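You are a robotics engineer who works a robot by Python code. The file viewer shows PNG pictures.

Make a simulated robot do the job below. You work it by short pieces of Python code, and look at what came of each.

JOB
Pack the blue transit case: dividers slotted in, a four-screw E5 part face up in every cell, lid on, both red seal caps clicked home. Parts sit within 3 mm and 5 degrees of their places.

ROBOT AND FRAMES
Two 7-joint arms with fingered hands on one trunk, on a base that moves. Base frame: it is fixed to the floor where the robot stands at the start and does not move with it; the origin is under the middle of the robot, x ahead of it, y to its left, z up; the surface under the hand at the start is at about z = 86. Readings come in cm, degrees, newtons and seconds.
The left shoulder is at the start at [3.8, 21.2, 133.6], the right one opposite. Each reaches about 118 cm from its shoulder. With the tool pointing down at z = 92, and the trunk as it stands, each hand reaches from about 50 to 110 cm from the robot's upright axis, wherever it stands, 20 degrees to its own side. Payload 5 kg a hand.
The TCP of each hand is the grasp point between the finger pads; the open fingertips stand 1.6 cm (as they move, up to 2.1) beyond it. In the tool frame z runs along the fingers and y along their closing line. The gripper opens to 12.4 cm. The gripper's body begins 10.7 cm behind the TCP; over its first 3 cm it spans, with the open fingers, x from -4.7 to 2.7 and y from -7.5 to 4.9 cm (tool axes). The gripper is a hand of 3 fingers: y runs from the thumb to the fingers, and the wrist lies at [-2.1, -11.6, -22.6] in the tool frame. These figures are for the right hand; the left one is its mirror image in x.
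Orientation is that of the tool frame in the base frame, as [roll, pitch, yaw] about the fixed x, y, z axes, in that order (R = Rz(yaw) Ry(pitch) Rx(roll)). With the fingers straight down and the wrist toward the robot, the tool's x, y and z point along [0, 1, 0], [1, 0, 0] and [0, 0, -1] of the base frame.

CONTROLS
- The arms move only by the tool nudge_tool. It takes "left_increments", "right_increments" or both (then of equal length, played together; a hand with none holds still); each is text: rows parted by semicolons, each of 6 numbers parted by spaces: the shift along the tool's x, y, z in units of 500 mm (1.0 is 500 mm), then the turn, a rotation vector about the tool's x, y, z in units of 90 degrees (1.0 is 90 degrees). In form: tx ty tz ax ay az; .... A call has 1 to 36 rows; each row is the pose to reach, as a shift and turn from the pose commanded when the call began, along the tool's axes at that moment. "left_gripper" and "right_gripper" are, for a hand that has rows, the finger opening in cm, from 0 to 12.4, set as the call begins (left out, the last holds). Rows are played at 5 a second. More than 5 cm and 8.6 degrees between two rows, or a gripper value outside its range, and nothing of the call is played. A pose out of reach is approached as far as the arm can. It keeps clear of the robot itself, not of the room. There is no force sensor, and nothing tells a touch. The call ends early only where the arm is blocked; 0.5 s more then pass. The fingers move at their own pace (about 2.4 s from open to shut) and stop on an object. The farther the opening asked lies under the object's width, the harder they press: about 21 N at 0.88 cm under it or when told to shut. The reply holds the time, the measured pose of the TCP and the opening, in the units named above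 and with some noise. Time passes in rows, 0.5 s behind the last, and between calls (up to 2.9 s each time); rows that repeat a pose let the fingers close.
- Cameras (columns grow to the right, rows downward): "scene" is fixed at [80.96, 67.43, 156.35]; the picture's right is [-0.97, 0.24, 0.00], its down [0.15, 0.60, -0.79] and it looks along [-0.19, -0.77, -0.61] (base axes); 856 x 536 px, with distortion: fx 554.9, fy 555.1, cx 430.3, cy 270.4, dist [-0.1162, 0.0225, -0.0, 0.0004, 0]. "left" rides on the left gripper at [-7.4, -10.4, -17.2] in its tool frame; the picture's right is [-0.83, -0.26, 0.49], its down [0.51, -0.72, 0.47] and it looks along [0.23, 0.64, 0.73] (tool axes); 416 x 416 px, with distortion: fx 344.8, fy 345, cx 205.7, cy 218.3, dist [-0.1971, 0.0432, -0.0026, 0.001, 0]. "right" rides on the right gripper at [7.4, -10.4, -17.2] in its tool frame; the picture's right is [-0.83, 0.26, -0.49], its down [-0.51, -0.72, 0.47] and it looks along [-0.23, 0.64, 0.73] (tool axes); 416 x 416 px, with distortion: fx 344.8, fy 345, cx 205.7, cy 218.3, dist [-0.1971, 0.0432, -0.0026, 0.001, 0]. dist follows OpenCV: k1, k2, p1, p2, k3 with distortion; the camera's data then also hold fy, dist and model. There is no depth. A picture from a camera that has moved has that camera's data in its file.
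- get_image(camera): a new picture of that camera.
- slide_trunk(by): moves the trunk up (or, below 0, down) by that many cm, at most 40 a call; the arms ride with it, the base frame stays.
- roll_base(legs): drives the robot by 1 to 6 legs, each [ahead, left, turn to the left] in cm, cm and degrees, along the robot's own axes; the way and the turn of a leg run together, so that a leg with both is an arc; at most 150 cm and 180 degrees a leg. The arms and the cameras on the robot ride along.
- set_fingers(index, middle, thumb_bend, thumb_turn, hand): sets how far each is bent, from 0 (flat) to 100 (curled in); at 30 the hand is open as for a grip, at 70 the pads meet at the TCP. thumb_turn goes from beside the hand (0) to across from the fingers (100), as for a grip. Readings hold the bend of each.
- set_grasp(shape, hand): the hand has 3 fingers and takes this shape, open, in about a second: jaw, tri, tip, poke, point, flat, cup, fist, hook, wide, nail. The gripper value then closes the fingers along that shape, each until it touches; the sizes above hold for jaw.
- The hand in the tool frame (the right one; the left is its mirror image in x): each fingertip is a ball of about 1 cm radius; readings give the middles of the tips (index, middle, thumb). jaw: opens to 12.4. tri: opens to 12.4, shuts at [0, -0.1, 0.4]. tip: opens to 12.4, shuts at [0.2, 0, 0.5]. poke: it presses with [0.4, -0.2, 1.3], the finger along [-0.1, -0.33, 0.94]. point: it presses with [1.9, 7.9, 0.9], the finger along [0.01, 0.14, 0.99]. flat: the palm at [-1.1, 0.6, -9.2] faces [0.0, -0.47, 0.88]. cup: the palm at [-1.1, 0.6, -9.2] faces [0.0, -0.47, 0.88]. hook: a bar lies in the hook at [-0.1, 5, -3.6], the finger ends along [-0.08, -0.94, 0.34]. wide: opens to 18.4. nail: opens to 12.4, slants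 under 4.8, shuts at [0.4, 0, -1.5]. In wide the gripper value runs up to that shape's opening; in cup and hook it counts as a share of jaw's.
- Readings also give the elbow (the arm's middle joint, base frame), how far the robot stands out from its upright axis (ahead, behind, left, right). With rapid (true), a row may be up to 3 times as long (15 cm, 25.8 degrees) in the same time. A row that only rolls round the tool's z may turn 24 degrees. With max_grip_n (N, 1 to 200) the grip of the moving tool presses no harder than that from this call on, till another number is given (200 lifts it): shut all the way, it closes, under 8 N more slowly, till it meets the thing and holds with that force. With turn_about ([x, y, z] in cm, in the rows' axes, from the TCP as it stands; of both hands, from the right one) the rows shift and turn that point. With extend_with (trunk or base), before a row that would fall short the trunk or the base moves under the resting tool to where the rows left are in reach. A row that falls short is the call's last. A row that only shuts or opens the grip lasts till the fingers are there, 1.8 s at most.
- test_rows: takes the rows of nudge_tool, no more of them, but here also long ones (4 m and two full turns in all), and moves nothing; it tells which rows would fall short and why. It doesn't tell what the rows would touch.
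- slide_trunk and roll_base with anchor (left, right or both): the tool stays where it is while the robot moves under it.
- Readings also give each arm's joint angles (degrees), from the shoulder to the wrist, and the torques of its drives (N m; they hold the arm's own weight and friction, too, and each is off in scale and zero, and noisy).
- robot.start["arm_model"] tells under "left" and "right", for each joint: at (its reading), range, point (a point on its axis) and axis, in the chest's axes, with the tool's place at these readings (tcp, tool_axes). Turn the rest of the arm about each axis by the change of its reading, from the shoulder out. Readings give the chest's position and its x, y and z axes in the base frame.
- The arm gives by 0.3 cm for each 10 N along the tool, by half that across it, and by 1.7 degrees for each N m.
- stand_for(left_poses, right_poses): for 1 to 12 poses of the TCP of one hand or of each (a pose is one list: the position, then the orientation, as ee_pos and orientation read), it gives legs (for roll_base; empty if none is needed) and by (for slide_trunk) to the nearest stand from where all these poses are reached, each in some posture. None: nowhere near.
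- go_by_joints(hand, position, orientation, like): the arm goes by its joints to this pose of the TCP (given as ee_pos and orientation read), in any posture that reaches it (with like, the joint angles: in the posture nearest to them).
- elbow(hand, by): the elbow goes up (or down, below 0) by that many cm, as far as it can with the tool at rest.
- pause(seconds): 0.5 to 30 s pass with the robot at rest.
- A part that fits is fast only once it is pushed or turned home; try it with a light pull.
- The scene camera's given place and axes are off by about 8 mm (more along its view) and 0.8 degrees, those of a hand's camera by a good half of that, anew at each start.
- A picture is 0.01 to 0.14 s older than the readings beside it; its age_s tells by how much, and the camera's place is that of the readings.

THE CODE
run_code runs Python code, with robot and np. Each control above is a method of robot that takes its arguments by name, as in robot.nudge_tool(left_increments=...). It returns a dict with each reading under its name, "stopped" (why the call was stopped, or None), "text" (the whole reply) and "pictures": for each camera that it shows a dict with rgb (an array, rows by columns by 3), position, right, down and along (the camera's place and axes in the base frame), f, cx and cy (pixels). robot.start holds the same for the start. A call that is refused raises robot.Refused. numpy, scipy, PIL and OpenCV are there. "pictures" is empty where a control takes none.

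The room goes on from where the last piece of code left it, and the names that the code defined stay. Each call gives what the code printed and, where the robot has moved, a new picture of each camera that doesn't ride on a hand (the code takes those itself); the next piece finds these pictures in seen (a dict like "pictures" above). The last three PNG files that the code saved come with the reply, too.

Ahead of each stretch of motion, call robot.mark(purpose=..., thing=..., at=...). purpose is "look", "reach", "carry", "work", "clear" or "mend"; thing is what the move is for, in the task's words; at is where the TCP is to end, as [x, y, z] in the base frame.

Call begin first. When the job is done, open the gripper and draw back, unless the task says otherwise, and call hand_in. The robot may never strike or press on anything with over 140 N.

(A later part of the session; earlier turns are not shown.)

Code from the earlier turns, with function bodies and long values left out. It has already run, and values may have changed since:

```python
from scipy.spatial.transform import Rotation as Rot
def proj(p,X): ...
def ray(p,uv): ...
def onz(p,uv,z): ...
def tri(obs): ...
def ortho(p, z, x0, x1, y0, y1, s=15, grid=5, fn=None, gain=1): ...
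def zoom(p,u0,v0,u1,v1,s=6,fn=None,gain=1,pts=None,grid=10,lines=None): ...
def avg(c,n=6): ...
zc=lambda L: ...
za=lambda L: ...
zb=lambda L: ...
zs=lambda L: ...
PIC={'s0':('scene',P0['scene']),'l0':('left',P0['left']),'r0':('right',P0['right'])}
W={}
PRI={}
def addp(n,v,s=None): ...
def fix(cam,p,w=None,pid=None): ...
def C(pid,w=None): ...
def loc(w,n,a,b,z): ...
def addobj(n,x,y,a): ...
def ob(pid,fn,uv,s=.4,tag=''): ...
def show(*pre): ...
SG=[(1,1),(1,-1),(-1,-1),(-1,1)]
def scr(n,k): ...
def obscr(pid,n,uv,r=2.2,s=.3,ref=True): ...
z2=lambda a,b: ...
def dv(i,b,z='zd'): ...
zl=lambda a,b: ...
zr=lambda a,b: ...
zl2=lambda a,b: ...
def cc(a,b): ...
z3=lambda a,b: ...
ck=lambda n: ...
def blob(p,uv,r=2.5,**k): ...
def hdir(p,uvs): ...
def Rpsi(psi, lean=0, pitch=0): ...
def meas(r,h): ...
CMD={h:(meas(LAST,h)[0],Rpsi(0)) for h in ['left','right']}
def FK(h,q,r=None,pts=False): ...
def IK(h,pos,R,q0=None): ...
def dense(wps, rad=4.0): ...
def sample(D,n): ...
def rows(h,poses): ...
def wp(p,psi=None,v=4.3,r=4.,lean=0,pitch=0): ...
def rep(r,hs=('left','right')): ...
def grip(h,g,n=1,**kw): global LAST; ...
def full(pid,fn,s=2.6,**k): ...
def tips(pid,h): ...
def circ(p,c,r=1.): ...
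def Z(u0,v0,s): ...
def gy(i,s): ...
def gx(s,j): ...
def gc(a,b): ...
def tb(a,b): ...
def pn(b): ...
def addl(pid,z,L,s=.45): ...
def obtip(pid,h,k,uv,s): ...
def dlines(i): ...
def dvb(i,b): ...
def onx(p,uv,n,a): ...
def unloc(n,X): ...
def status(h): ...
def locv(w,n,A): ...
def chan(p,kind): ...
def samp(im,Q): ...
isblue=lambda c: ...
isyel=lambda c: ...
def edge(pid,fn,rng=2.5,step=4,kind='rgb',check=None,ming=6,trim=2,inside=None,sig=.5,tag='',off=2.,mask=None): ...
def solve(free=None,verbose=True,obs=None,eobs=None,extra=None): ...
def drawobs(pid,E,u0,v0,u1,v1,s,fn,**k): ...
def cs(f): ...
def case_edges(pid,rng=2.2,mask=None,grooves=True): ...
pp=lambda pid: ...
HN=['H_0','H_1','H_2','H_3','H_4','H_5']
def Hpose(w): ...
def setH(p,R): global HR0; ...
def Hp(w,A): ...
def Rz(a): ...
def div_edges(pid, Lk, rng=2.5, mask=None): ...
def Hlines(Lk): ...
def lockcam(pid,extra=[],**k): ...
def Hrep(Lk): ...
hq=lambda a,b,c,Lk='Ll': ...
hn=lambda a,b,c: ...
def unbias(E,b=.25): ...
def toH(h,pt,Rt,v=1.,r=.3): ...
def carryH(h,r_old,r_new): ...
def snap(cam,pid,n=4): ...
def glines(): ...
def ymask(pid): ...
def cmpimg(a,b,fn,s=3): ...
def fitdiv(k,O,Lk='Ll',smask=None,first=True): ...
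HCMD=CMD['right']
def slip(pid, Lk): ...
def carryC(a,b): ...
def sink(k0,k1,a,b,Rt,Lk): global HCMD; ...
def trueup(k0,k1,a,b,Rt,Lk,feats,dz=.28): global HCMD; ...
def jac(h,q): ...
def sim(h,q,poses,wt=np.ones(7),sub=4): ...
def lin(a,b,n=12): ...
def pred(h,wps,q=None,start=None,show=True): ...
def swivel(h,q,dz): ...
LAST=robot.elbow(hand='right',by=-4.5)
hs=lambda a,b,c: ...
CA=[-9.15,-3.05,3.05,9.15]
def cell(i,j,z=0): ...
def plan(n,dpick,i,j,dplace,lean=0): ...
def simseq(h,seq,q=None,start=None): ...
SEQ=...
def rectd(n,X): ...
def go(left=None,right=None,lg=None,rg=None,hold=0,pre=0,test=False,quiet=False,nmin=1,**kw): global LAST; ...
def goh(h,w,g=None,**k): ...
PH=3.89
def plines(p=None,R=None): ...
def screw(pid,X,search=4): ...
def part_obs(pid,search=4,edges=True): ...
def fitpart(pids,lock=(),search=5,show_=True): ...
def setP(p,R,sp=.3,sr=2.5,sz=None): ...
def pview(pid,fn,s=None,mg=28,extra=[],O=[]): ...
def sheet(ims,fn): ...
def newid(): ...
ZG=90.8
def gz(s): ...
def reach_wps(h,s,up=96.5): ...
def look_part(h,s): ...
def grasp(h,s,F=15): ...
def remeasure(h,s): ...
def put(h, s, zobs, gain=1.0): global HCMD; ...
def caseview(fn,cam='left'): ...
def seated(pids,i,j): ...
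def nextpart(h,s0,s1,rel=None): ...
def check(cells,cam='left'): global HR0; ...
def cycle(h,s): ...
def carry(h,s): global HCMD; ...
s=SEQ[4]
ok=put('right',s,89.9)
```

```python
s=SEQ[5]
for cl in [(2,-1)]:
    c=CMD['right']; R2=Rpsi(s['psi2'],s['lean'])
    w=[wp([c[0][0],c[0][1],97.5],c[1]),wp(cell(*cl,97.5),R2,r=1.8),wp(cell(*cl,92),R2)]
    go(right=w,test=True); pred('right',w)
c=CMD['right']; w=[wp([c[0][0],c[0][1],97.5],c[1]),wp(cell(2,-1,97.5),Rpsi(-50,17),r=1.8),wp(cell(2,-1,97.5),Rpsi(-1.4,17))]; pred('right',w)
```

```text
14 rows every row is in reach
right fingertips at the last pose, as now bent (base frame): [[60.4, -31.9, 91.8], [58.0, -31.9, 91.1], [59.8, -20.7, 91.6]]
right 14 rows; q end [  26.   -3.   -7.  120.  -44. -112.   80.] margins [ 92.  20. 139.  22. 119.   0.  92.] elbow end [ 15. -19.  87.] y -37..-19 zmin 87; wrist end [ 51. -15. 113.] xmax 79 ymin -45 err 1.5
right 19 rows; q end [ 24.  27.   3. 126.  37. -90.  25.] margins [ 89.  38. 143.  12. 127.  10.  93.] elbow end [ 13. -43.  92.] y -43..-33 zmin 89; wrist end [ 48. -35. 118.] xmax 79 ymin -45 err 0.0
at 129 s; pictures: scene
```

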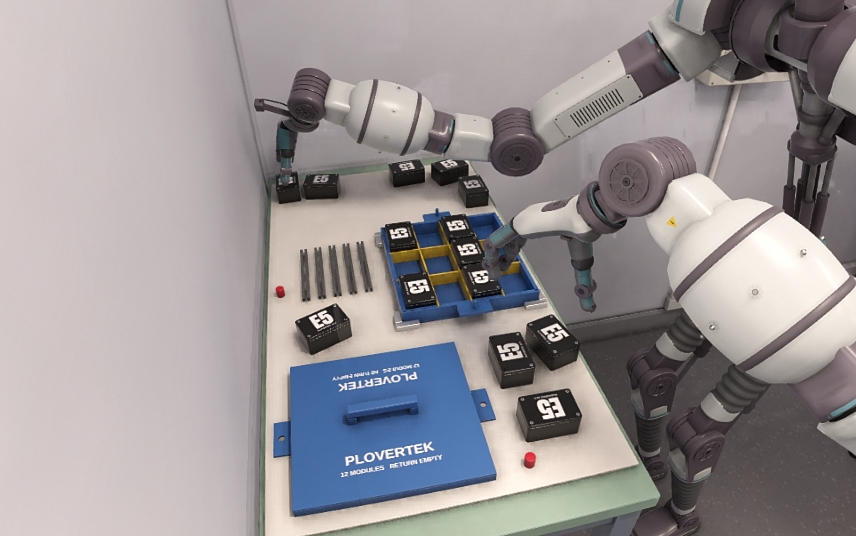

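```python
cycle('right',s)
```

```text
right t=130.6 pos [ 88.18 -56.74  90.55] err [ 0.09 -0.   -0.  ] rot [0.19 0.2  0.22] gap 9.29 elbow [36.67, -36.06, 102.38] q [58.4, 18.1, 3.0, 62.6, -21.3, -83.2, 80.9]
right t=132.0 pos [ 88.18 -56.73  90.53] err [ 0.09  0.01 -0.02] rot [0.19 0.2  0.22] gap 7.63 elbow [36.67, -36.06, 102.38] q [58.4, 18.1, 3.0, 62.6, -21.2, -83.2, 80.9]
tips [[0.93, 4.7, 0.47], [-1.67, 4.76, 0.51], [0.08, -5.01, 0.38]] [46.0, 46.0, 45.0, 99.0]
[('r131', 'sc0', [-0.0, 0.1]), ('r131', 'sc3', [0.0, -0.1])]
in grip: shift [-0.    0.08  0.01] turn [-0.27, -0.05, 0.07]
right 15 rows; q end [  28.   -4.   -6.  122.  -46. -114.   76.] margins [ 94.  19. 141.  21. 117.   0.  91.] elbow end [ 17. -18.  88.] y -37..-18 zmin 88; wrist end [ 51. -15. 116.] xmax 79 ymin -45 err 1.5
right t=135.5 pos [ 59.42 -26.42  95.01] err [-0.09 -0.03 -0.02] rot [-0.17  0.06  0.2 ] gap 7.56 elbow [17.16, -17.98, 87.89] q [28.2, -3.1, -6.7, 122.2, -45.8, -115.0, 76.6]
case edge points 111
[('r132', 'sc0', [0.0, 0.0]), ('r132', 'sc3', [-0.1, -0.0]), ('s132', 'sc3', [0.1, 0.0]), ('l132', 'sc2', [0.1, -0.0])]
bottom middle vs cell [-0.05 -0.06 91.58] rot err [-0.45 -0.15 -0.21] sd [0.02, 0.05, 0.06, 0.61, 1.27, 0.29]
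[62.8, 26.0, 66.8, 35.2]
at 135 s; pictures: scene, a.png
```

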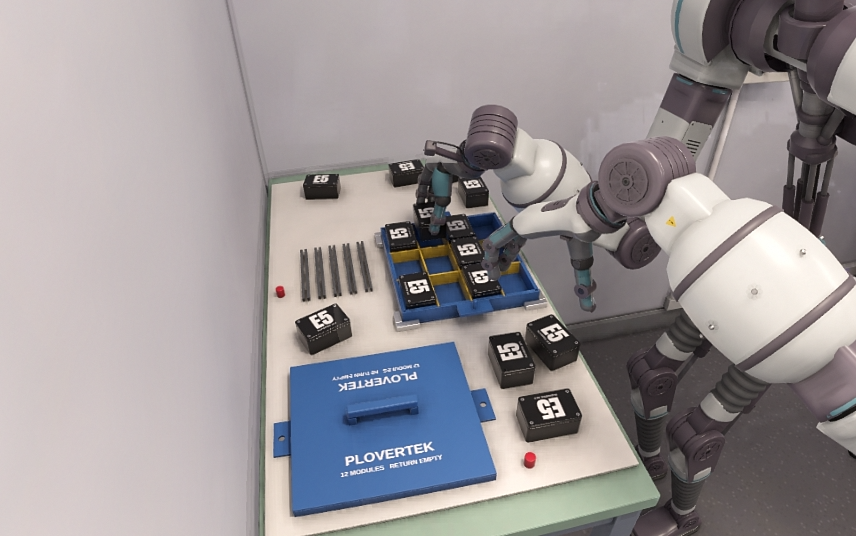

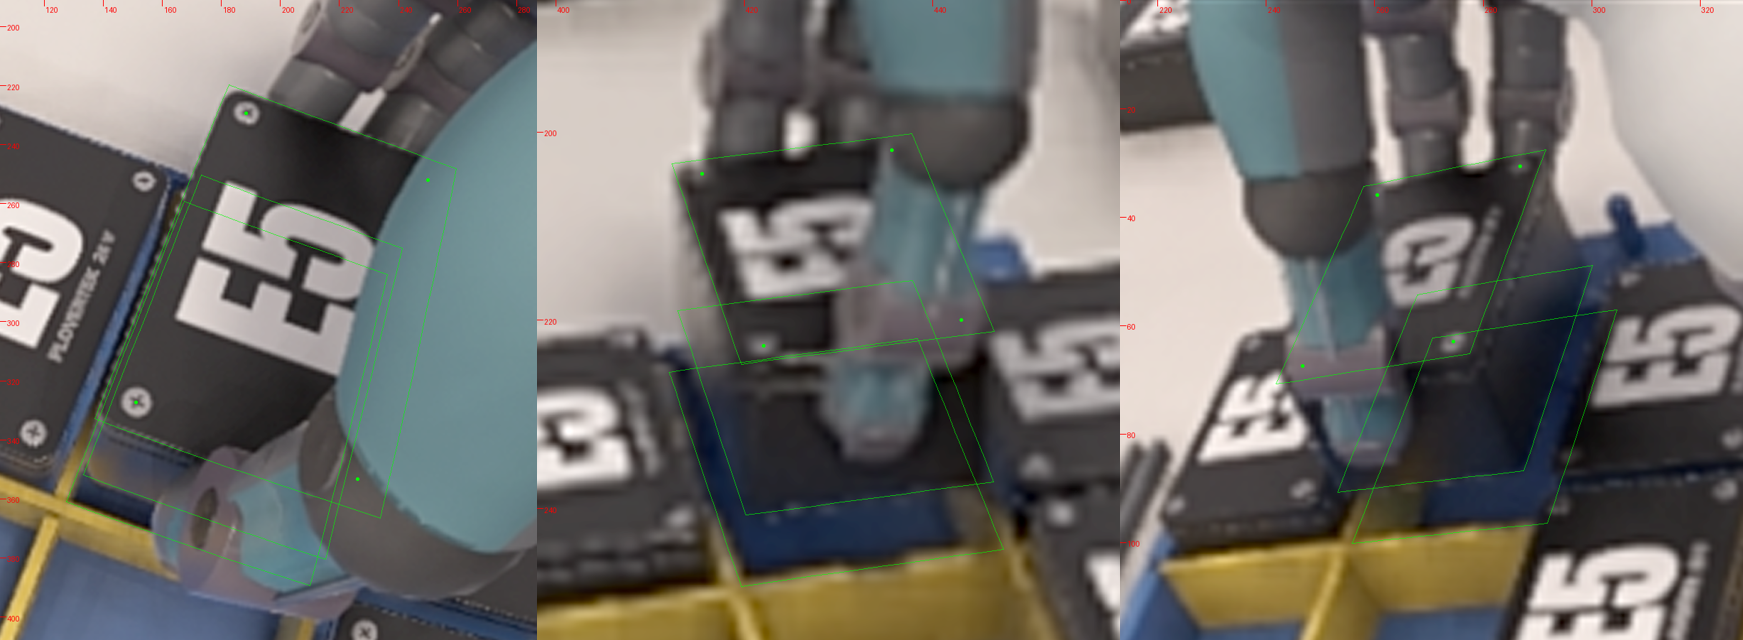

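```python
def nextpart(h,s0,s1,rel=None,up=96.3):
    robot.mark(purpose='reach',thing='E5 part',at=[W[s1['n']+'_x'],W[s1['n']+'_y'],ZG])
    w=reach_wps(h,s1,up); pred(h,w)
    goh(h,w,rel or max(s0['w']+.7,s1['w']+1.1),pre=2); print(LAST['stands out'])
    k=look_part(h,s1); pview(k,'b.png',extra=[circ(C(k),t,.9) for t in tips(k,h)])
ok=put('right',s,W['zc']); print(ok)
if ok: nextpart('right',SEQ[5],SEQ[6],up=95.2); check([(2,-1)])
```

```text
left to fall 1.26
right t=136.6 pos [ 59.63 -26.33  92.1 ] err [ 0.07  0.01 -0.02] rot [-0.01 -0.03  0.01] gap 7.55 elbow [16.08, -19.69, 87.12] q [26.3, -1.1, -7.7, 120.5, -42.7, -113.5, 81.2]
tips [[0.93, 4.7, 0.47], [-1.59, 4.68, 0.44], [0.08, -5.01, 0.38]] tq [25.68, -2.36, -1.87, 9.79, -0.43, 0.3, 0.09]
screw shift in hand picture [[0.1, -0.1], [0.1, -0.3]]
True
right 10 rows; q end [  30.   16.   19.  113.  -21. -108.   58.] margins [ 93.  22. 128.  21. 121.   0.  92.] elbow end [ 18. -36.  90.] y -36..-20 zmin 87; wrist end [ 53. -44. 116.] xmax 53 ymin -44 err 0.4
right t=140.3 pos [ 58.52 -55.75  94.31] err [ 0.01 -0.03  0.01] rot [ 0.1  -0.09  0.02] gap 8.75 elbow [18.34, -34.93, 90.05] q [30.5, 15.1, 19.3, 113.0, -22.3, -107.5, 57.0]
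[64.1, 26.0, 66.8, 64.9]
[('r134', 'sc0', [0.1, -0.2]), ('r134', 'sc1', [-0.1, 0.3])]
F seen at [ 58.61 -55.83  90.96] shift [ 0.1 -0.1] turn -0.2
(2, -1) 6 screws; off [ 0.04  0.17 91.32] rot [ 0.3  0.2 -0. ] sd z 0.07
at 140 s; pictures: scene, b.png, a.png
```

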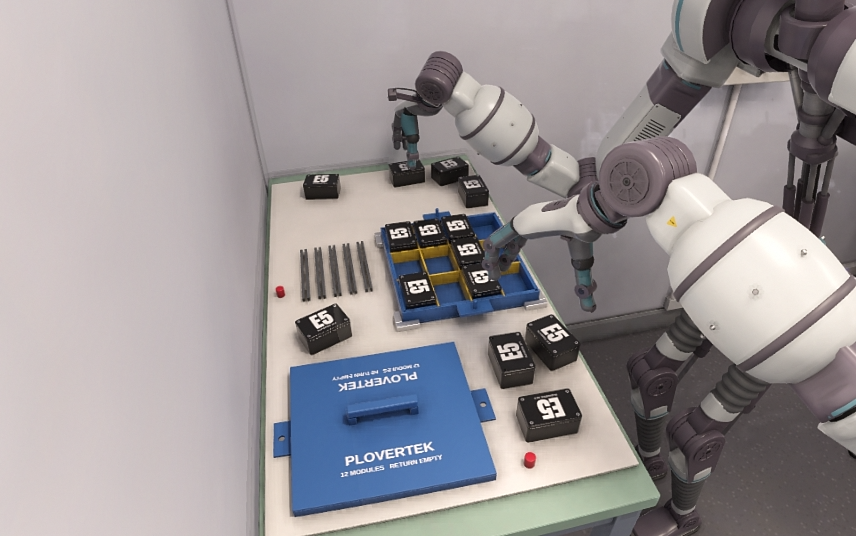

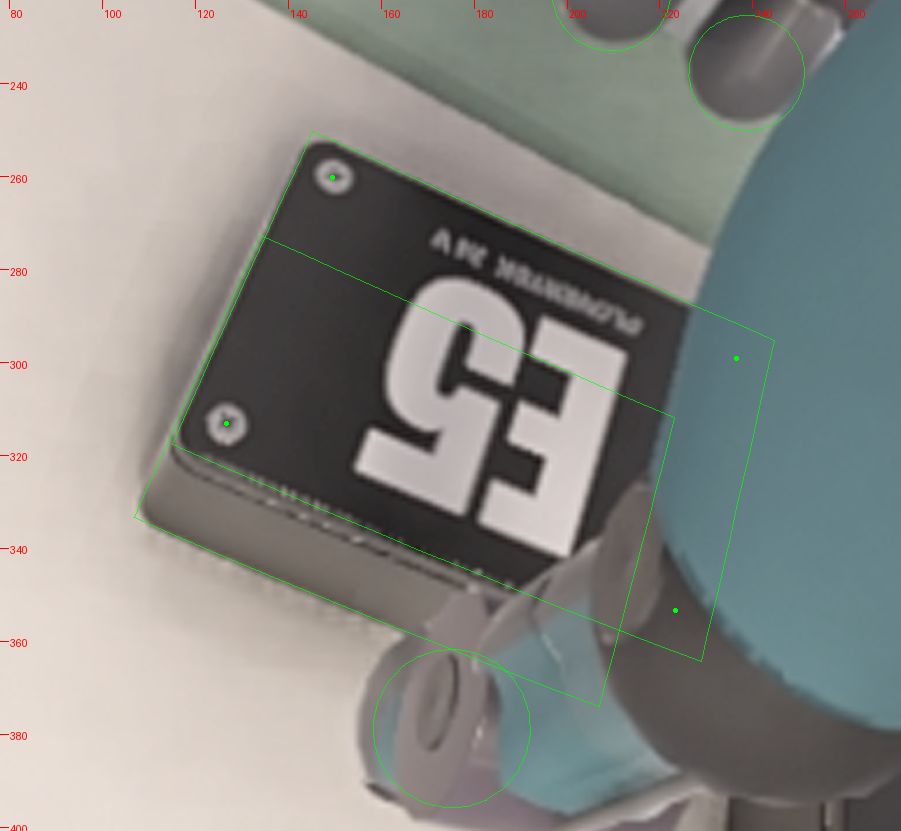

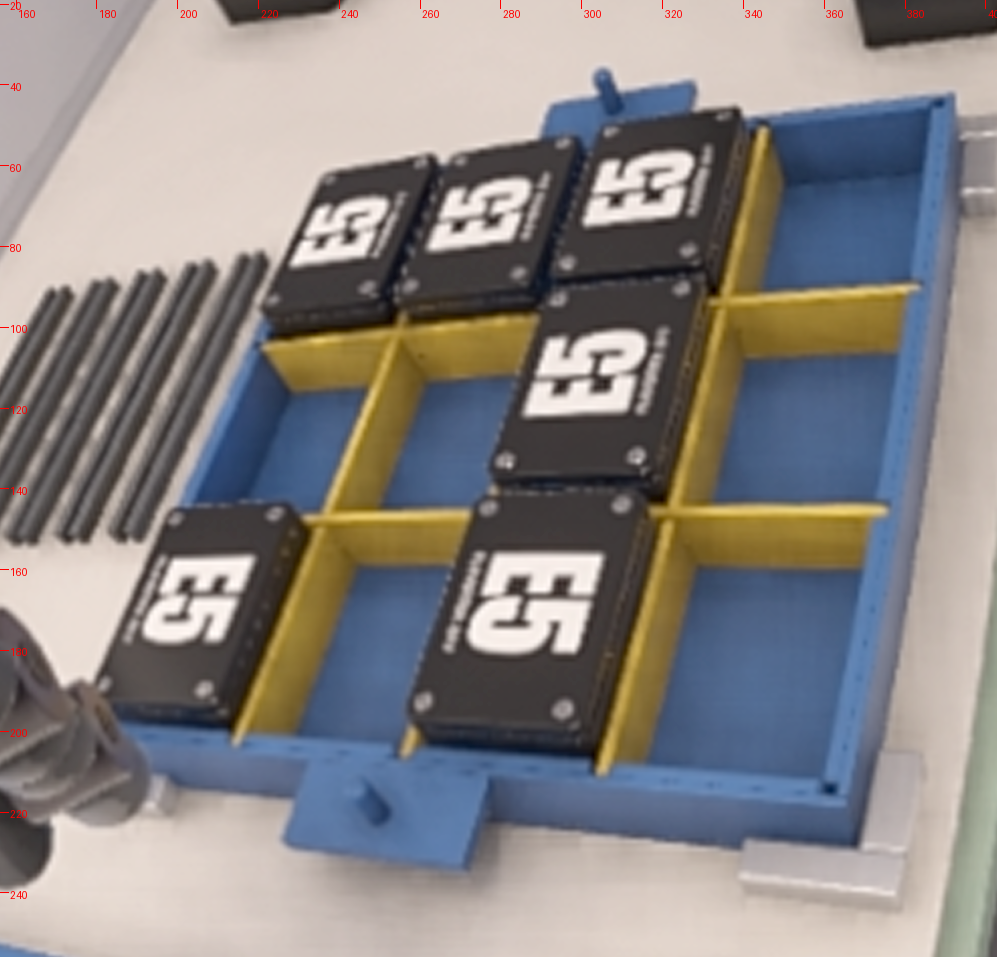

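```python
s=SEQ[6]; cycle('right',s)
```

```text
right t=141.6 pos [ 58.59 -55.84  90.67] err [ 0.03 -0.07 -0.01] rot [-0.01  0.1  -0.09] gap 6.59 elbow [16.54, -34.45, 89.31] q [28.1, 14.2, 19.3, 111.1, -22.0, -103.6, 59.3]
right t=142.9 pos [ 58.59 -55.84  90.65] err [ 0.03 -0.07 -0.03] rot [-0.01  0.1  -0.09] gap 5.0 elbow [16.54, -34.45, 89.31] q [28.1, 14.2, 19.3, 111.1, -22.0, -103.6, 59.3]
tips [[0.84, 3.34, 0.49], [-1.57, 3.4, 0.55], [0.05, -3.54, 0.26]] [54.0, 54.0, 54.0, 100.0]
[('r137', 'sc0', [0.0, 0.0]), ('r137', 'sc1', [-0.0, -0.0])]
in grip: shift [-0.05  0.05 -0.  ] turn [0.0, 0.01, -0.24]
right 16 rows; q end [ 33.  12.  -6. 119.  15. -95.  18.] margins [ 95.  35. 128.  20. 142.   5. 113.] elbow end [ 20. -31.  90.] y -36..-31 zmin 89; wrist end [ 54. -23. 117.] xmax 54 ymin -45 err 0.0
right t=146.5 pos [ 65.93 -17.71  95.21] err [ 0.06 -0.09  0.03] rot [ 0.08 -0.1   0.05] gap 4.91 elbow [20.34, -31.27, 89.7] q [32.5, 12.3, -6.4, 118.9, 14.8, -95.0, 17.9]
case edge points 39
[('r138', 'sc0', [0.0, 0.2]), ('r138', 'sc1', [0.1, -0.7]), ('s138', 'sc0', [-0.0, 0.2]), ('s138', 'sc1', [-0.1, -0.4]), ('s138', 'sc2', [0.9, 0.4]), ('s138', 'sc3', [-0.2, -0.2]), ('l138', 'sc0', [-0.3, -0.3]), ('l138', 'sc1', [3.6, 1.2])]
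bottom middle vs cell [ 0.11 -0.08 91.68] rot err [-1.3  -1.54  0.1 ] sd [0.04, 0.02, 0.05, 0.79, 0.93, 0.42]
[73.9, 26.0, 66.8, 38.1]
at 147 s; pictures: scene, a.png
```

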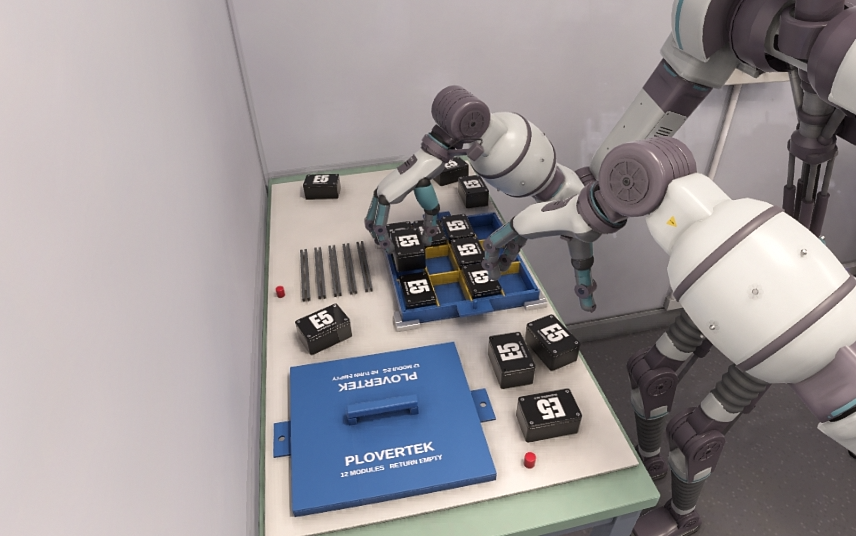

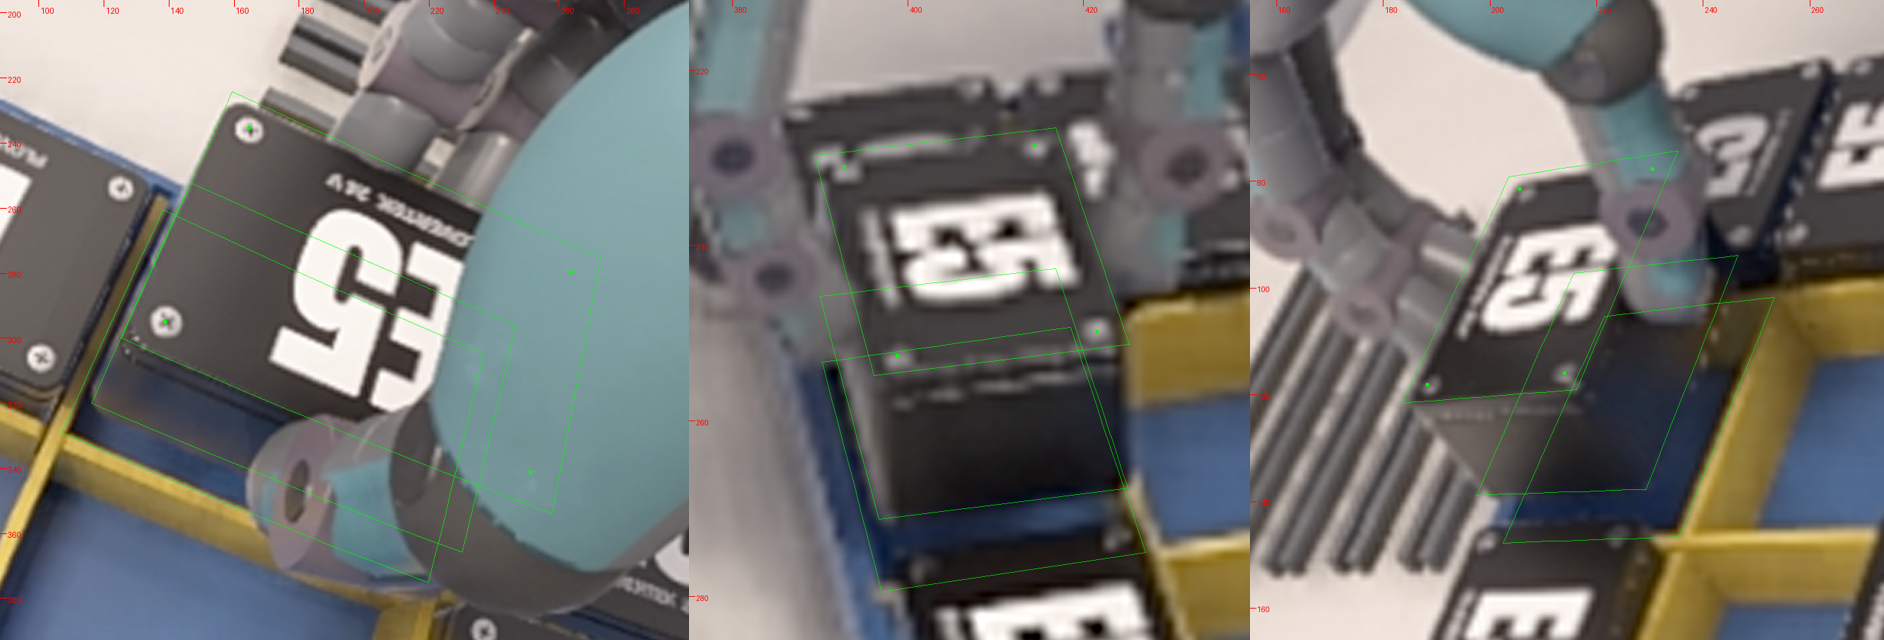

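```python
def fitpart(pids,lock=(),search=5,show_=True):
    CE=[]
    for pid in lock: CE+=lockcam(pid,grooves=False)
    fr=HN+sum([pp(k) for k in lock],[])
    for it in range(2):
        O=[];E=[]
        for pid in pids:
            o,e=part_obs(pid,(search if it==0 else 3)*(1 if PIC[pid][0]!='scene' else .5)); O+=o;E+=e
        solve(fr,obs=O,eobs=E+CE,verbose=False)
    for it in range(4):
        d=[np.linalg.norm(proj(C(o[0]),o[1](W))-o[2]) for o in O]
        if len(O)<=2 or max(d)<.9: break
        O.pop(int(np.argmax(d))); solve(fr,obs=O,eobs=E+CE,verbose=False)
    rr=solve(HN,obs=O,eobs=E,verbose=False)
    print([(a,b,k.round(1).tolist()) for a,b,k in rr]); return O,E
def hreport(s):
    p,R=Hpose(W); b=Hp(W,[0,0,-PH]); print('bottom middle vs cell',(unloc('case',b)-[CA[s['cell'][0]],s['cell'][1]*8.8,0]).round(2),'rot err',np.degrees(Rot.from_matrix(R@s['Rt'].T).as_rotvec()).round(2))
PRI['H_3']=PRI['H_4']=(0,1.2)
fitpart(['r138','s138','l138'],['r138','l138'],4); hreport(s)
ok=put('right',s,W['zc']); print(ok)
if ok: nextpart('right',SEQ[6],SEQ[7]); check([(3,0)])
```

```text
[('r138', 'sc0', [0.0, 0.0]), ('r138', 'sc1', [-0.1, 0.0]), ('s138', 'sc0', [0.0, 0.2]), ('s138', 'sc1', [-0.1, -0.1]), ('s138', 'sc3', [0.0, 0.1]), ('l138', 'sc0', [-0.2, -0.2])]
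bottom middle vs cell [ 0.   -0.02 91.59] rot err [-0.41 -0.18 -0.14]
left to fall 0.94
right t=147.8 pos [ 65.81 -17.56  91.9 ] err [-0.07  0.05 -0.02] rot [-0.02 -0.19 -0.09] gap 4.91 elbow [18.54, -30.91, 88.85] q [29.9, 12.3, -6.6, 117.3, 14.1, -90.9, 17.5]
tips [[0.86, 3.26, 0.55], [-1.57, 3.4, 0.55], [-0.04, -3.58, 0.48]] tq [31.66, 7.21, 6.16, 11.17, 0.17, 1.11, -0.11]
screw shift in hand picture [[0.1, 0.1], [-0.0, 0.0]]
True
right 13 rows; q end [ 47.  29.   7.  82.  22. -80.   2.] margins [ 97.  35. 140.  25. 142.  19. 154.] elbow end [ 28. -45. 100.] y -45..-31 zmin 89; wrist end [ 68. -54. 117.] xmax 68 ymin -54 err 0.0
right t=152.5 pos [ 79.88 -54.78  94.33] err [0.01 0.01 0.03] rot [0.17 0.27 0.18] gap 9.33 elbow [28.24, -45.02, 100.13] q [47.4, 29.2, 7.0, 81.6, 22.1, -80.1, 1.7]
[88.6, 26.0, 66.8, 61.0]
[('r140', 'sc0', [-0.0, 0.1]), ('r140', 'sc1', [-0.0, -0.1]), ('r140', 'sc3', [0.2, -0.4]), ('r140', 'e010[13]', [-0.2, 0.0])]
H seen at [ 79.84 -54.8   90.98] shift [-0.03 -0.01] turn -0.06
(3, 0) 6 screws; off [-0.08 -0.01 91.32] rot [-0.3  0.3  0. ] sd z 0.06
at 152 s; pictures: scene, b.png, a.png
```

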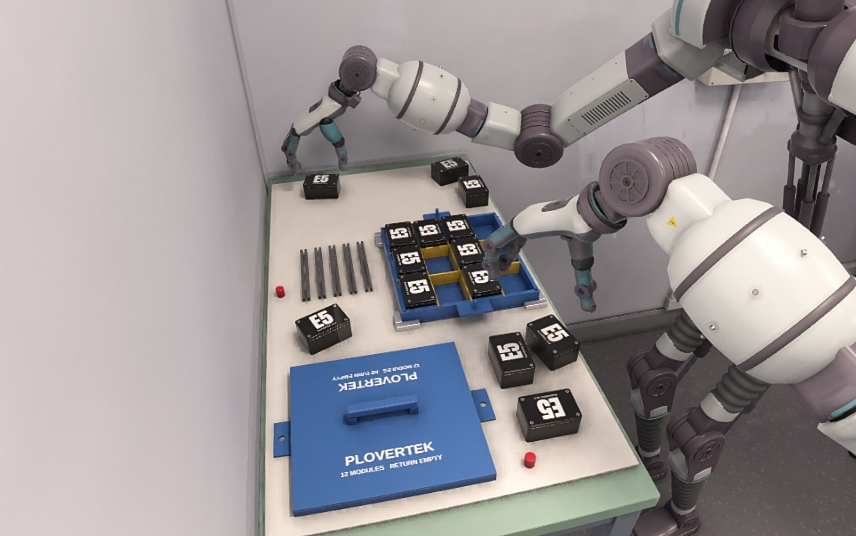

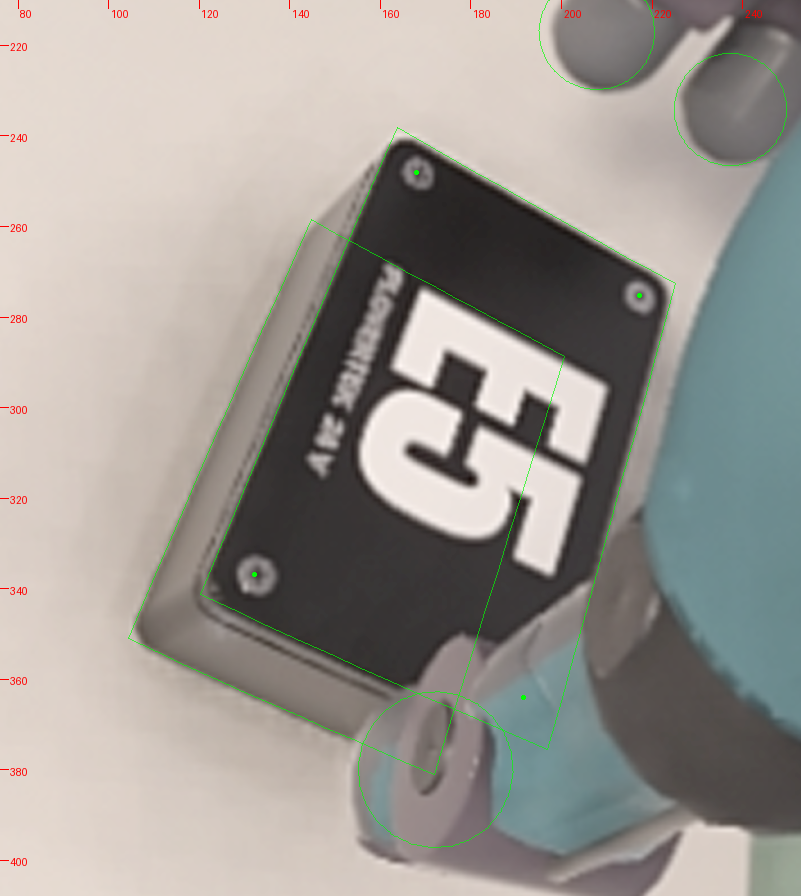

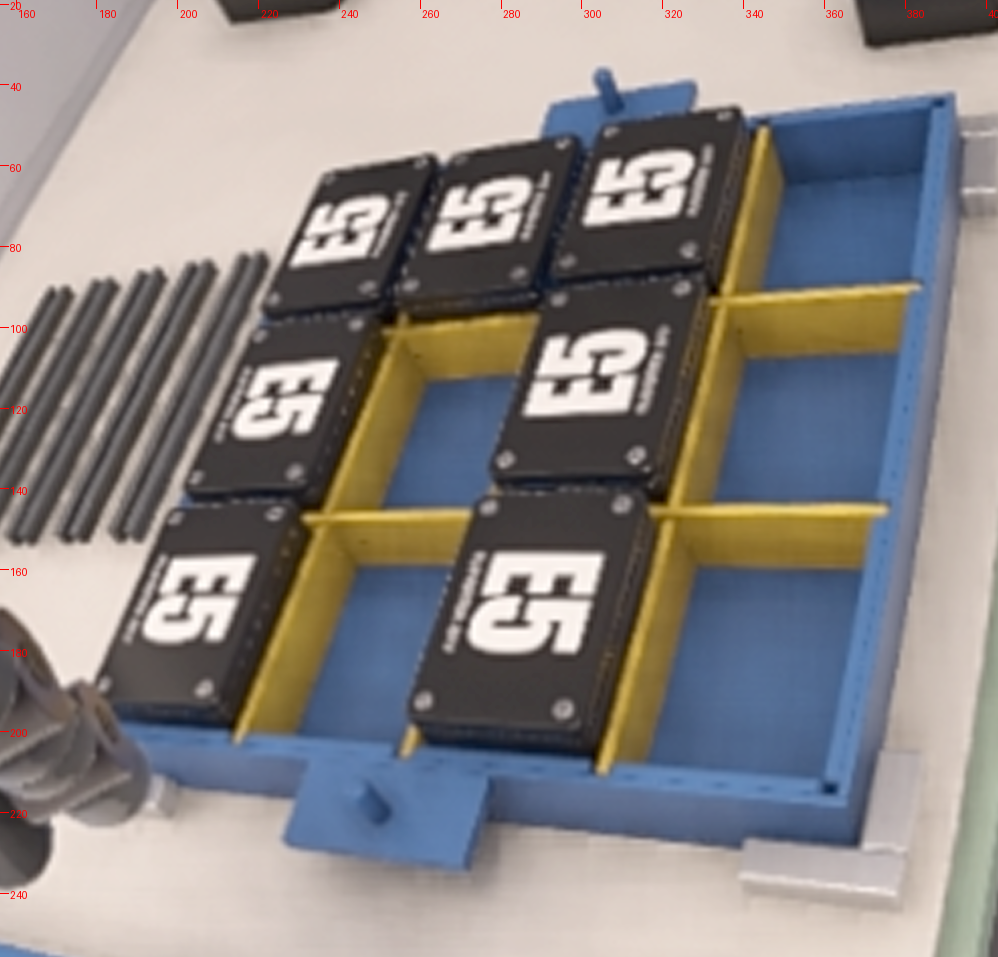

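```python
s=SEQ[7]; cycle('right',s)
```

```text
right t=153.6 pos [ 79.82 -54.88  90.82] err [-0.03 -0.09  0.02] rot [0.14 0.17 0.18] gap 9.33 elbow [27.6, -44.45, 99.06] q [45.7, 28.5, 7.0, 79.9, 21.8, -76.6, 1.3]
right t=155.1 pos [ 79.81 -54.86  90.82] err [-0.04 -0.07  0.02] rot [0.14 0.17 0.18] gap 7.71 elbow [27.6, -44.45, 99.06] q [45.7, 28.5, 7.0, 79.9, 21.8, -76.6, 1.3]
tips [[0.85, 4.69, 0.46], [-1.56, 4.77, 0.44], [-0.02, -4.99, 0.38]] [46.0, 46.0, 45.0, 99.0]
[('r143', 'sc0', [0.1, -0.2]), ('r143', 'sc3', [-0.2, 0.0]), ('r143', 'e11-4[6]', [-0.1, 0.1])]
in grip: shift [-0.1   0.02 -0.02] turn [0.82, 0.35, 0.26]
right 18 rows; q end [  43.   20.  -18.  108.   64. -102.  -47.] margins [106.  43. 129.  35.  99.  12. 125.] elbow end [ 27. -37.  95.] y -45..-37 zmin 95; wrist end [ 61. -20. 118.] xmax 68 ymin -54 err 0.0
right t=159.2 pos [59.99 -8.64 95.25] err [ 0.05 -0.03 -0.06] rot [-0.03  0.02  0.16] gap 7.64 elbow [27.91, -40.66, 96.85] q [45.2, 25.6, -23.6, 108.4, 68.9, -96.1, -44.5]
case edge points 55
[('r144', 'sc0', [0.2, 0.2]), ('r144', 'sc3', [0.0, -0.1]), ('s144', 'sc1', [0.8, 0.1]), ('s144', 'sc2', [-0.2, -0.0]), ('l144', 'sc0', [0.1, -0.1]), ('l144', 'sc3', [0.0, 0.0])]
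bottom middle vs cell [-0.01  0.08 91.56] rot err [ 1.23 -0.7  -0.19] sd [0.02, 0.02, 0.04, 0.48, 1.02, 0.31]
[67.2, 26.0, 66.8, 49.5]
at 159 s; pictures: scene, a.png
```

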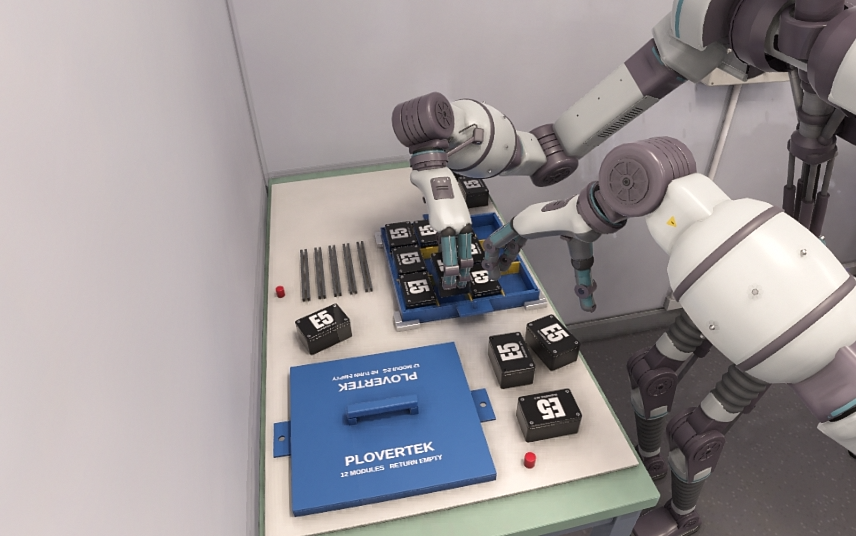

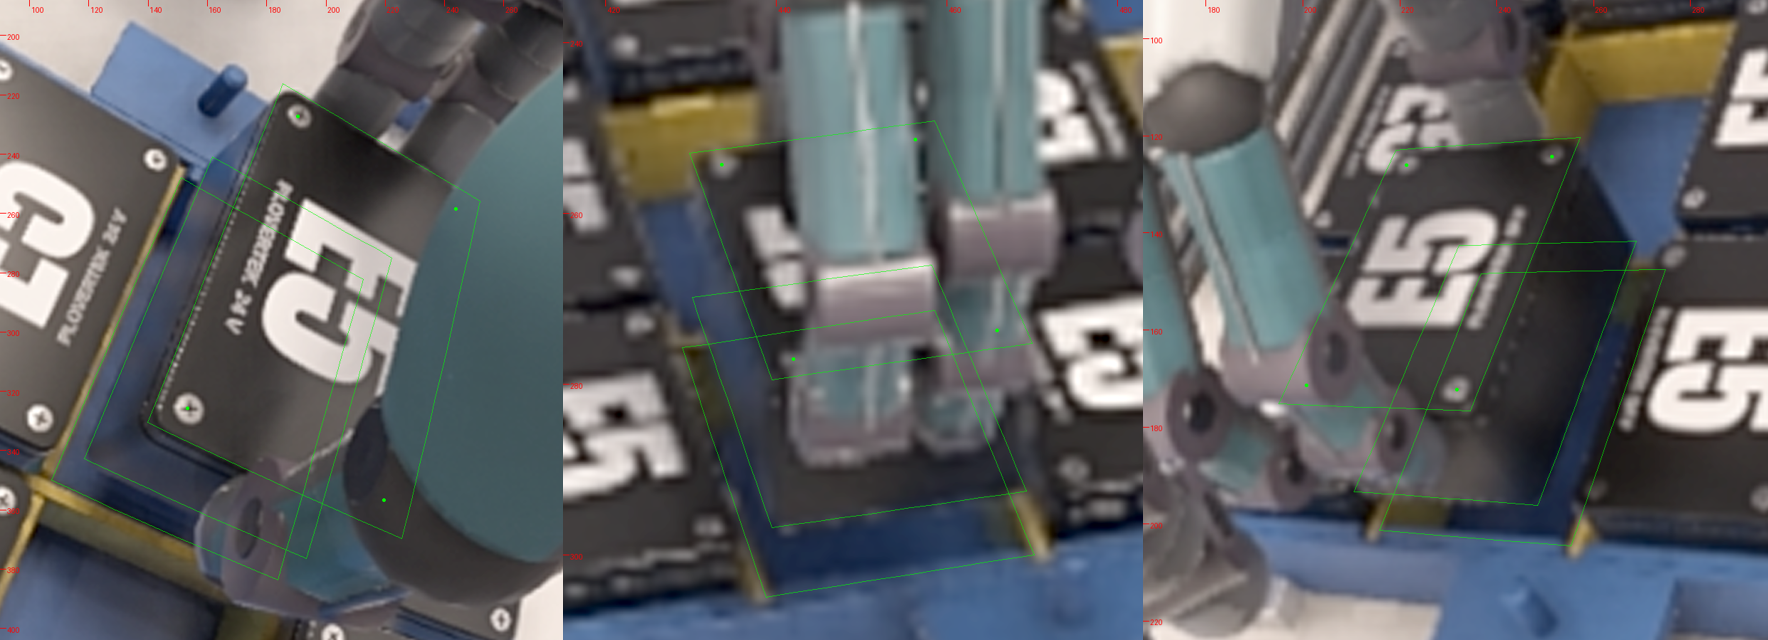

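```python
ok=put('right',s,W['zc']); print(ok)
w=reach_wps('right',SEQ[8],96.3); q=pred('right',w); el=jac('right',q)[3][3]
if ok and el[1]>-54.5: nextpart('right',SEQ[7],SEQ[8],rel=9.0); check([(2,1)])
```

```text
left to fall 0.47
right t=160.6 pos [59.95 -8.66 91.77] err [-0.02 -0.02  0.15] rot [-0.1   0.09 -0.03] gap 7.64 elbow [27.01, -40.75, 96.18] q [43.4, 25.7, -24.9, 106.3, 67.3, -93.8, -46.9]
tips [[0.85, 4.69, 0.46], [-1.62, 4.71, 0.41], [-0.02, -4.99, 0.38]] tq [37.12, 9.01, 13.91, 9.28, 0.91, 0.53, -0.1]
screw shift in hand picture [[0.2, 0.2], [0.0, -0.1]]
True
right 15 rows; q end [  2.  38.  34. 119.  58. -83. -17.] margins [ 68.  49. 113.  21.  95.  19. 126.] elbow end [ -2. -52.  98.] y -54..-41 zmin 97; wrist end [ 37. -59. 117.] xmax 62 ymin -59 err 0.0
right 15 rows; q end [  2.  38.  34. 119.  58. -83. -17.] margins [ 68.  49. 113.  21.  95.  19. 126.] elbow end [ -2. -52.  98.] y -54..-41 zmin 97; wrist end [ 37. -59. 117.] xmax 62 ymin -59 err 0.0
right t=165.3 pos [ 47.74 -53.99  94.39] err [-0.07 -0.17  0.09] rot [-0.17 -0.15  0.16] gap 9.02 elbow [-2.32, -52.26, 97.54] q [1.7, 38.0, 34.2, 119.1, 58.1, -83.6, -17.4]
[59.2, 26.0, 66.8, 66.4]
[('r146', 'sc0', [0.3, 0.1]), ('r146', 'sc1', [0.1, -0.0]), ('r146', 'sc3', [0.1, -0.1]), ('r146', 'e010[13]', [-0.1, 0.0]), ('r146', 'e1-10[5]', [-0.2, 0.0])]
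E seen at [ 47.82 -53.93  90.98] shift [ 0.02 -0.11] turn 0.05
(2, 1) 8 screws; off [ 0.03 -0.02 91.34] rot [ 0.1 -0.1 -0.3] sd z 0.05
at 165 s; pictures: scene, b.png, a.png
```

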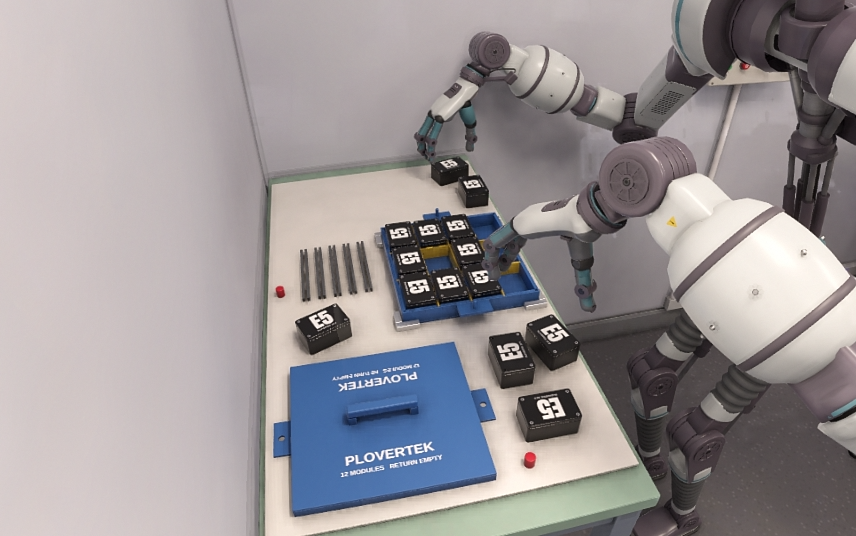

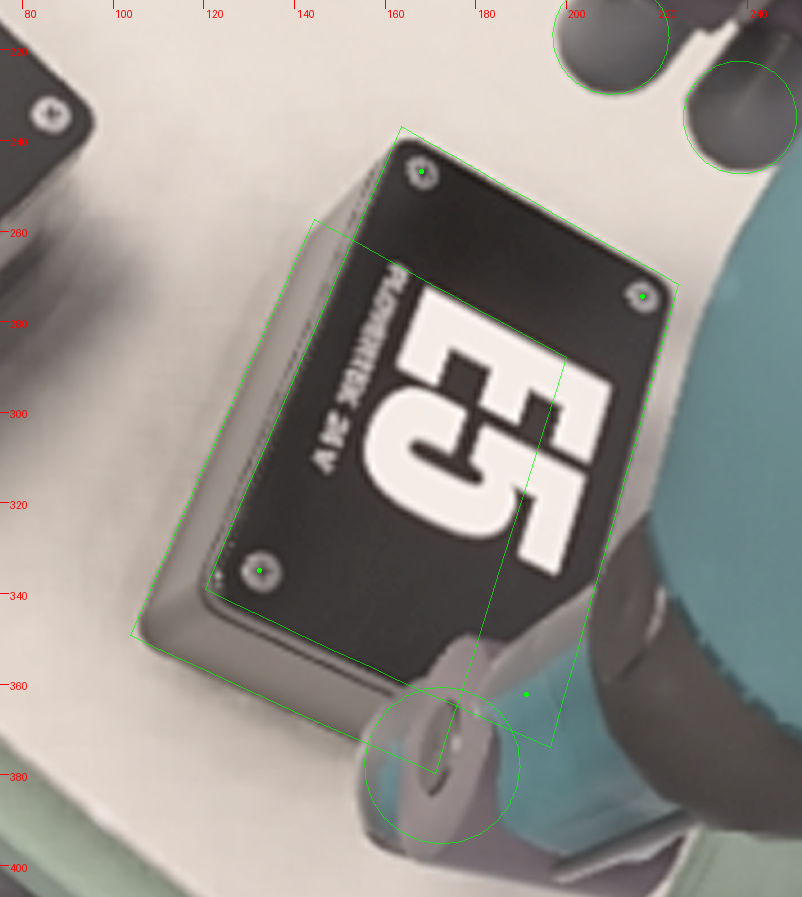

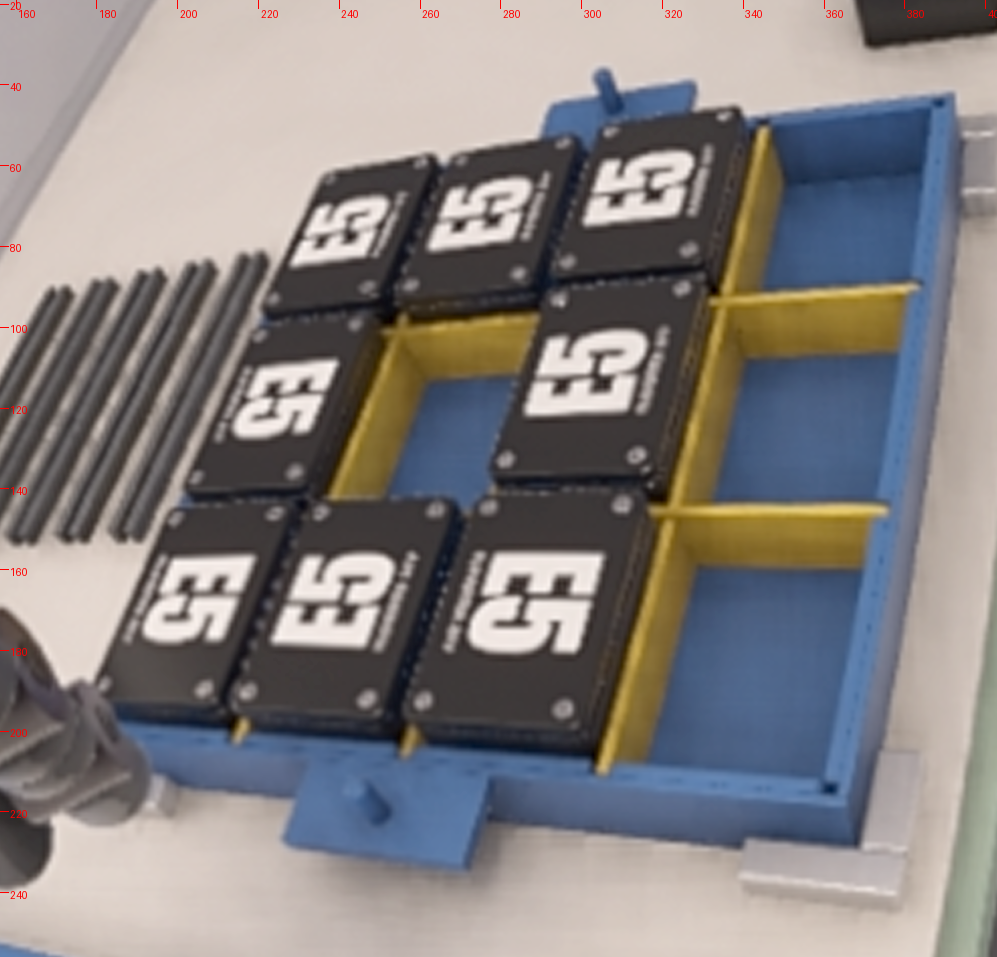

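```python
s=SEQ[8]; ZG=90.87; s['via']=[wp([51,-43,97.8],24,r=5)]; cycle('right',s)
```

```text
right t=166.4 pos [ 47.8  -53.86  90.88] err [-0.02  0.01  0.01] rot [-0.1  -0.02 -0.04] gap 9.02 elbow [-3.09, -51.09, 96.95] q [0.7, 36.3, 32.6, 117.3, 56.3, -80.5, -19.2]
right t=167.5 pos [ 47.77 -53.86  90.86] err [-0.05  0.01 -0.01] rot [-0.1  -0.02  0.06] gap 7.71 elbow [-3.29, -50.96, 96.81] q [0.7, 36.3, 32.6, 117.3, 56.4, -80.5, -19.3]
tips [[0.87, 4.69, 0.51], [-1.58, 4.78, 0.53], [0.03, -5.08, 0.34]] [46.0, 45.0, 45.0, 99.0]
[('r149', 'sc0', [0.0, -0.1]), ('r149', 'sc3', [-0.2, -0.0]), ('r149', 'e11-4[6]', [-0.1, 0.1])]
in grip: shift [-0.19  0.1  -0.01] turn [0.59, 0.33, 0.11]
right 16 rows; q end [ 43.  33. -19. 108.  75. -96. -50.] margins [ 67.  56. 112.  19.  88.  18. 122.] elbow end [ 25. -46.  99.] y -54..-46 zmin 97; wrist end [ 61. -29. 118.] xmax 61 ymin -59 err 0.0
right t=171.2 pos [ 59.98 -17.36  95.46] err [ 0.11 -0.01  0.09] rot [-0.08  0.26 -0.19] gap 7.6 elbow [25.26, -46.51, 98.67] q [43.3, 32.9, -19.0, 107.4, 75.1, -96.5, -49.6]
case edge points 85
[('r150', 'sc0', [0.0, 0.0]), ('r150', 'sc3', [-0.0, 0.0]), ('r150', 'e11-4[9]', [0.0, 0.1])]
bottom middle vs cell [ 0.13 -0.12 91.61] rot err [-0.56 -0.43 -0.13] sd [0.06, 0.1, 0.19, 1.09, 0.42, 0.4]
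[67.3, 26.0, 66.8, 55.4]
at 171 s; pictures: scene, a.png
```

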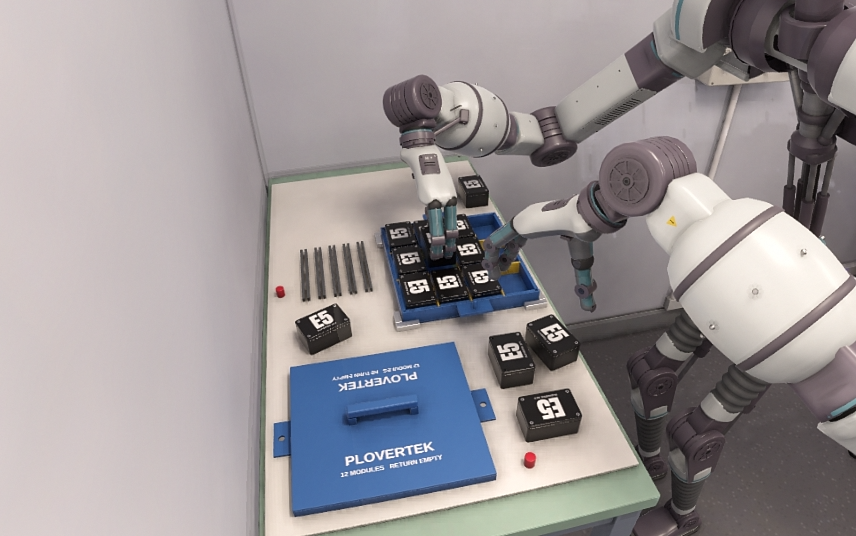

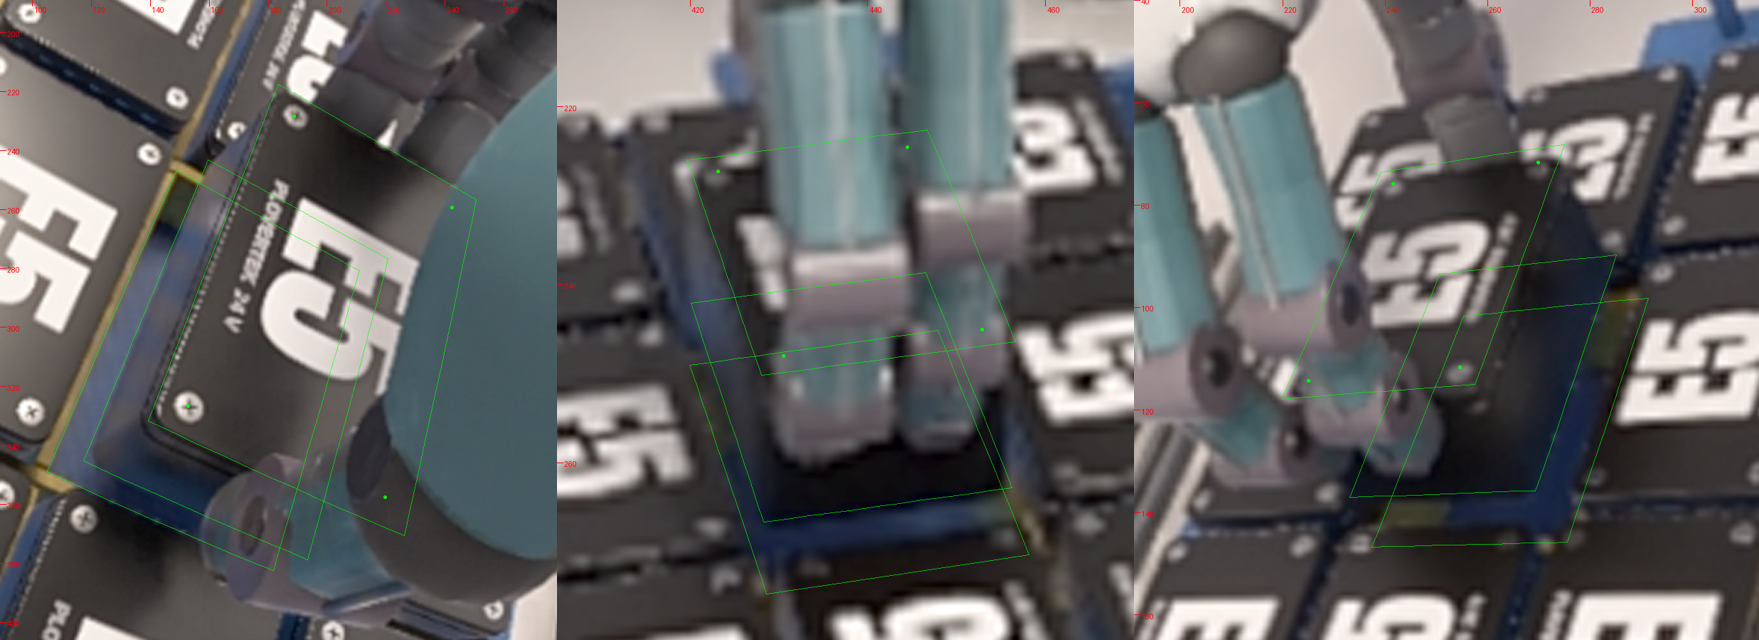

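```python
zoom(C('l150'),215,55,300,150,11,'a.png',gain=1.8,pts=Hp(W,[[a*W['sa'],b*W['sb'],0] for a,b in SG]),lines=plines()); print(proj(C('l150'),Hp(W,[[a*W['sa'],b*W['sb'],0] for a,b in SG])))
```

```text
[[254.60316571 111.71786286]
 [225.0664052  114.24190219]
 [241.64000742  75.88508064]
 [269.89035066  71.76085987]]
at 171 s; pictures: a.png
```

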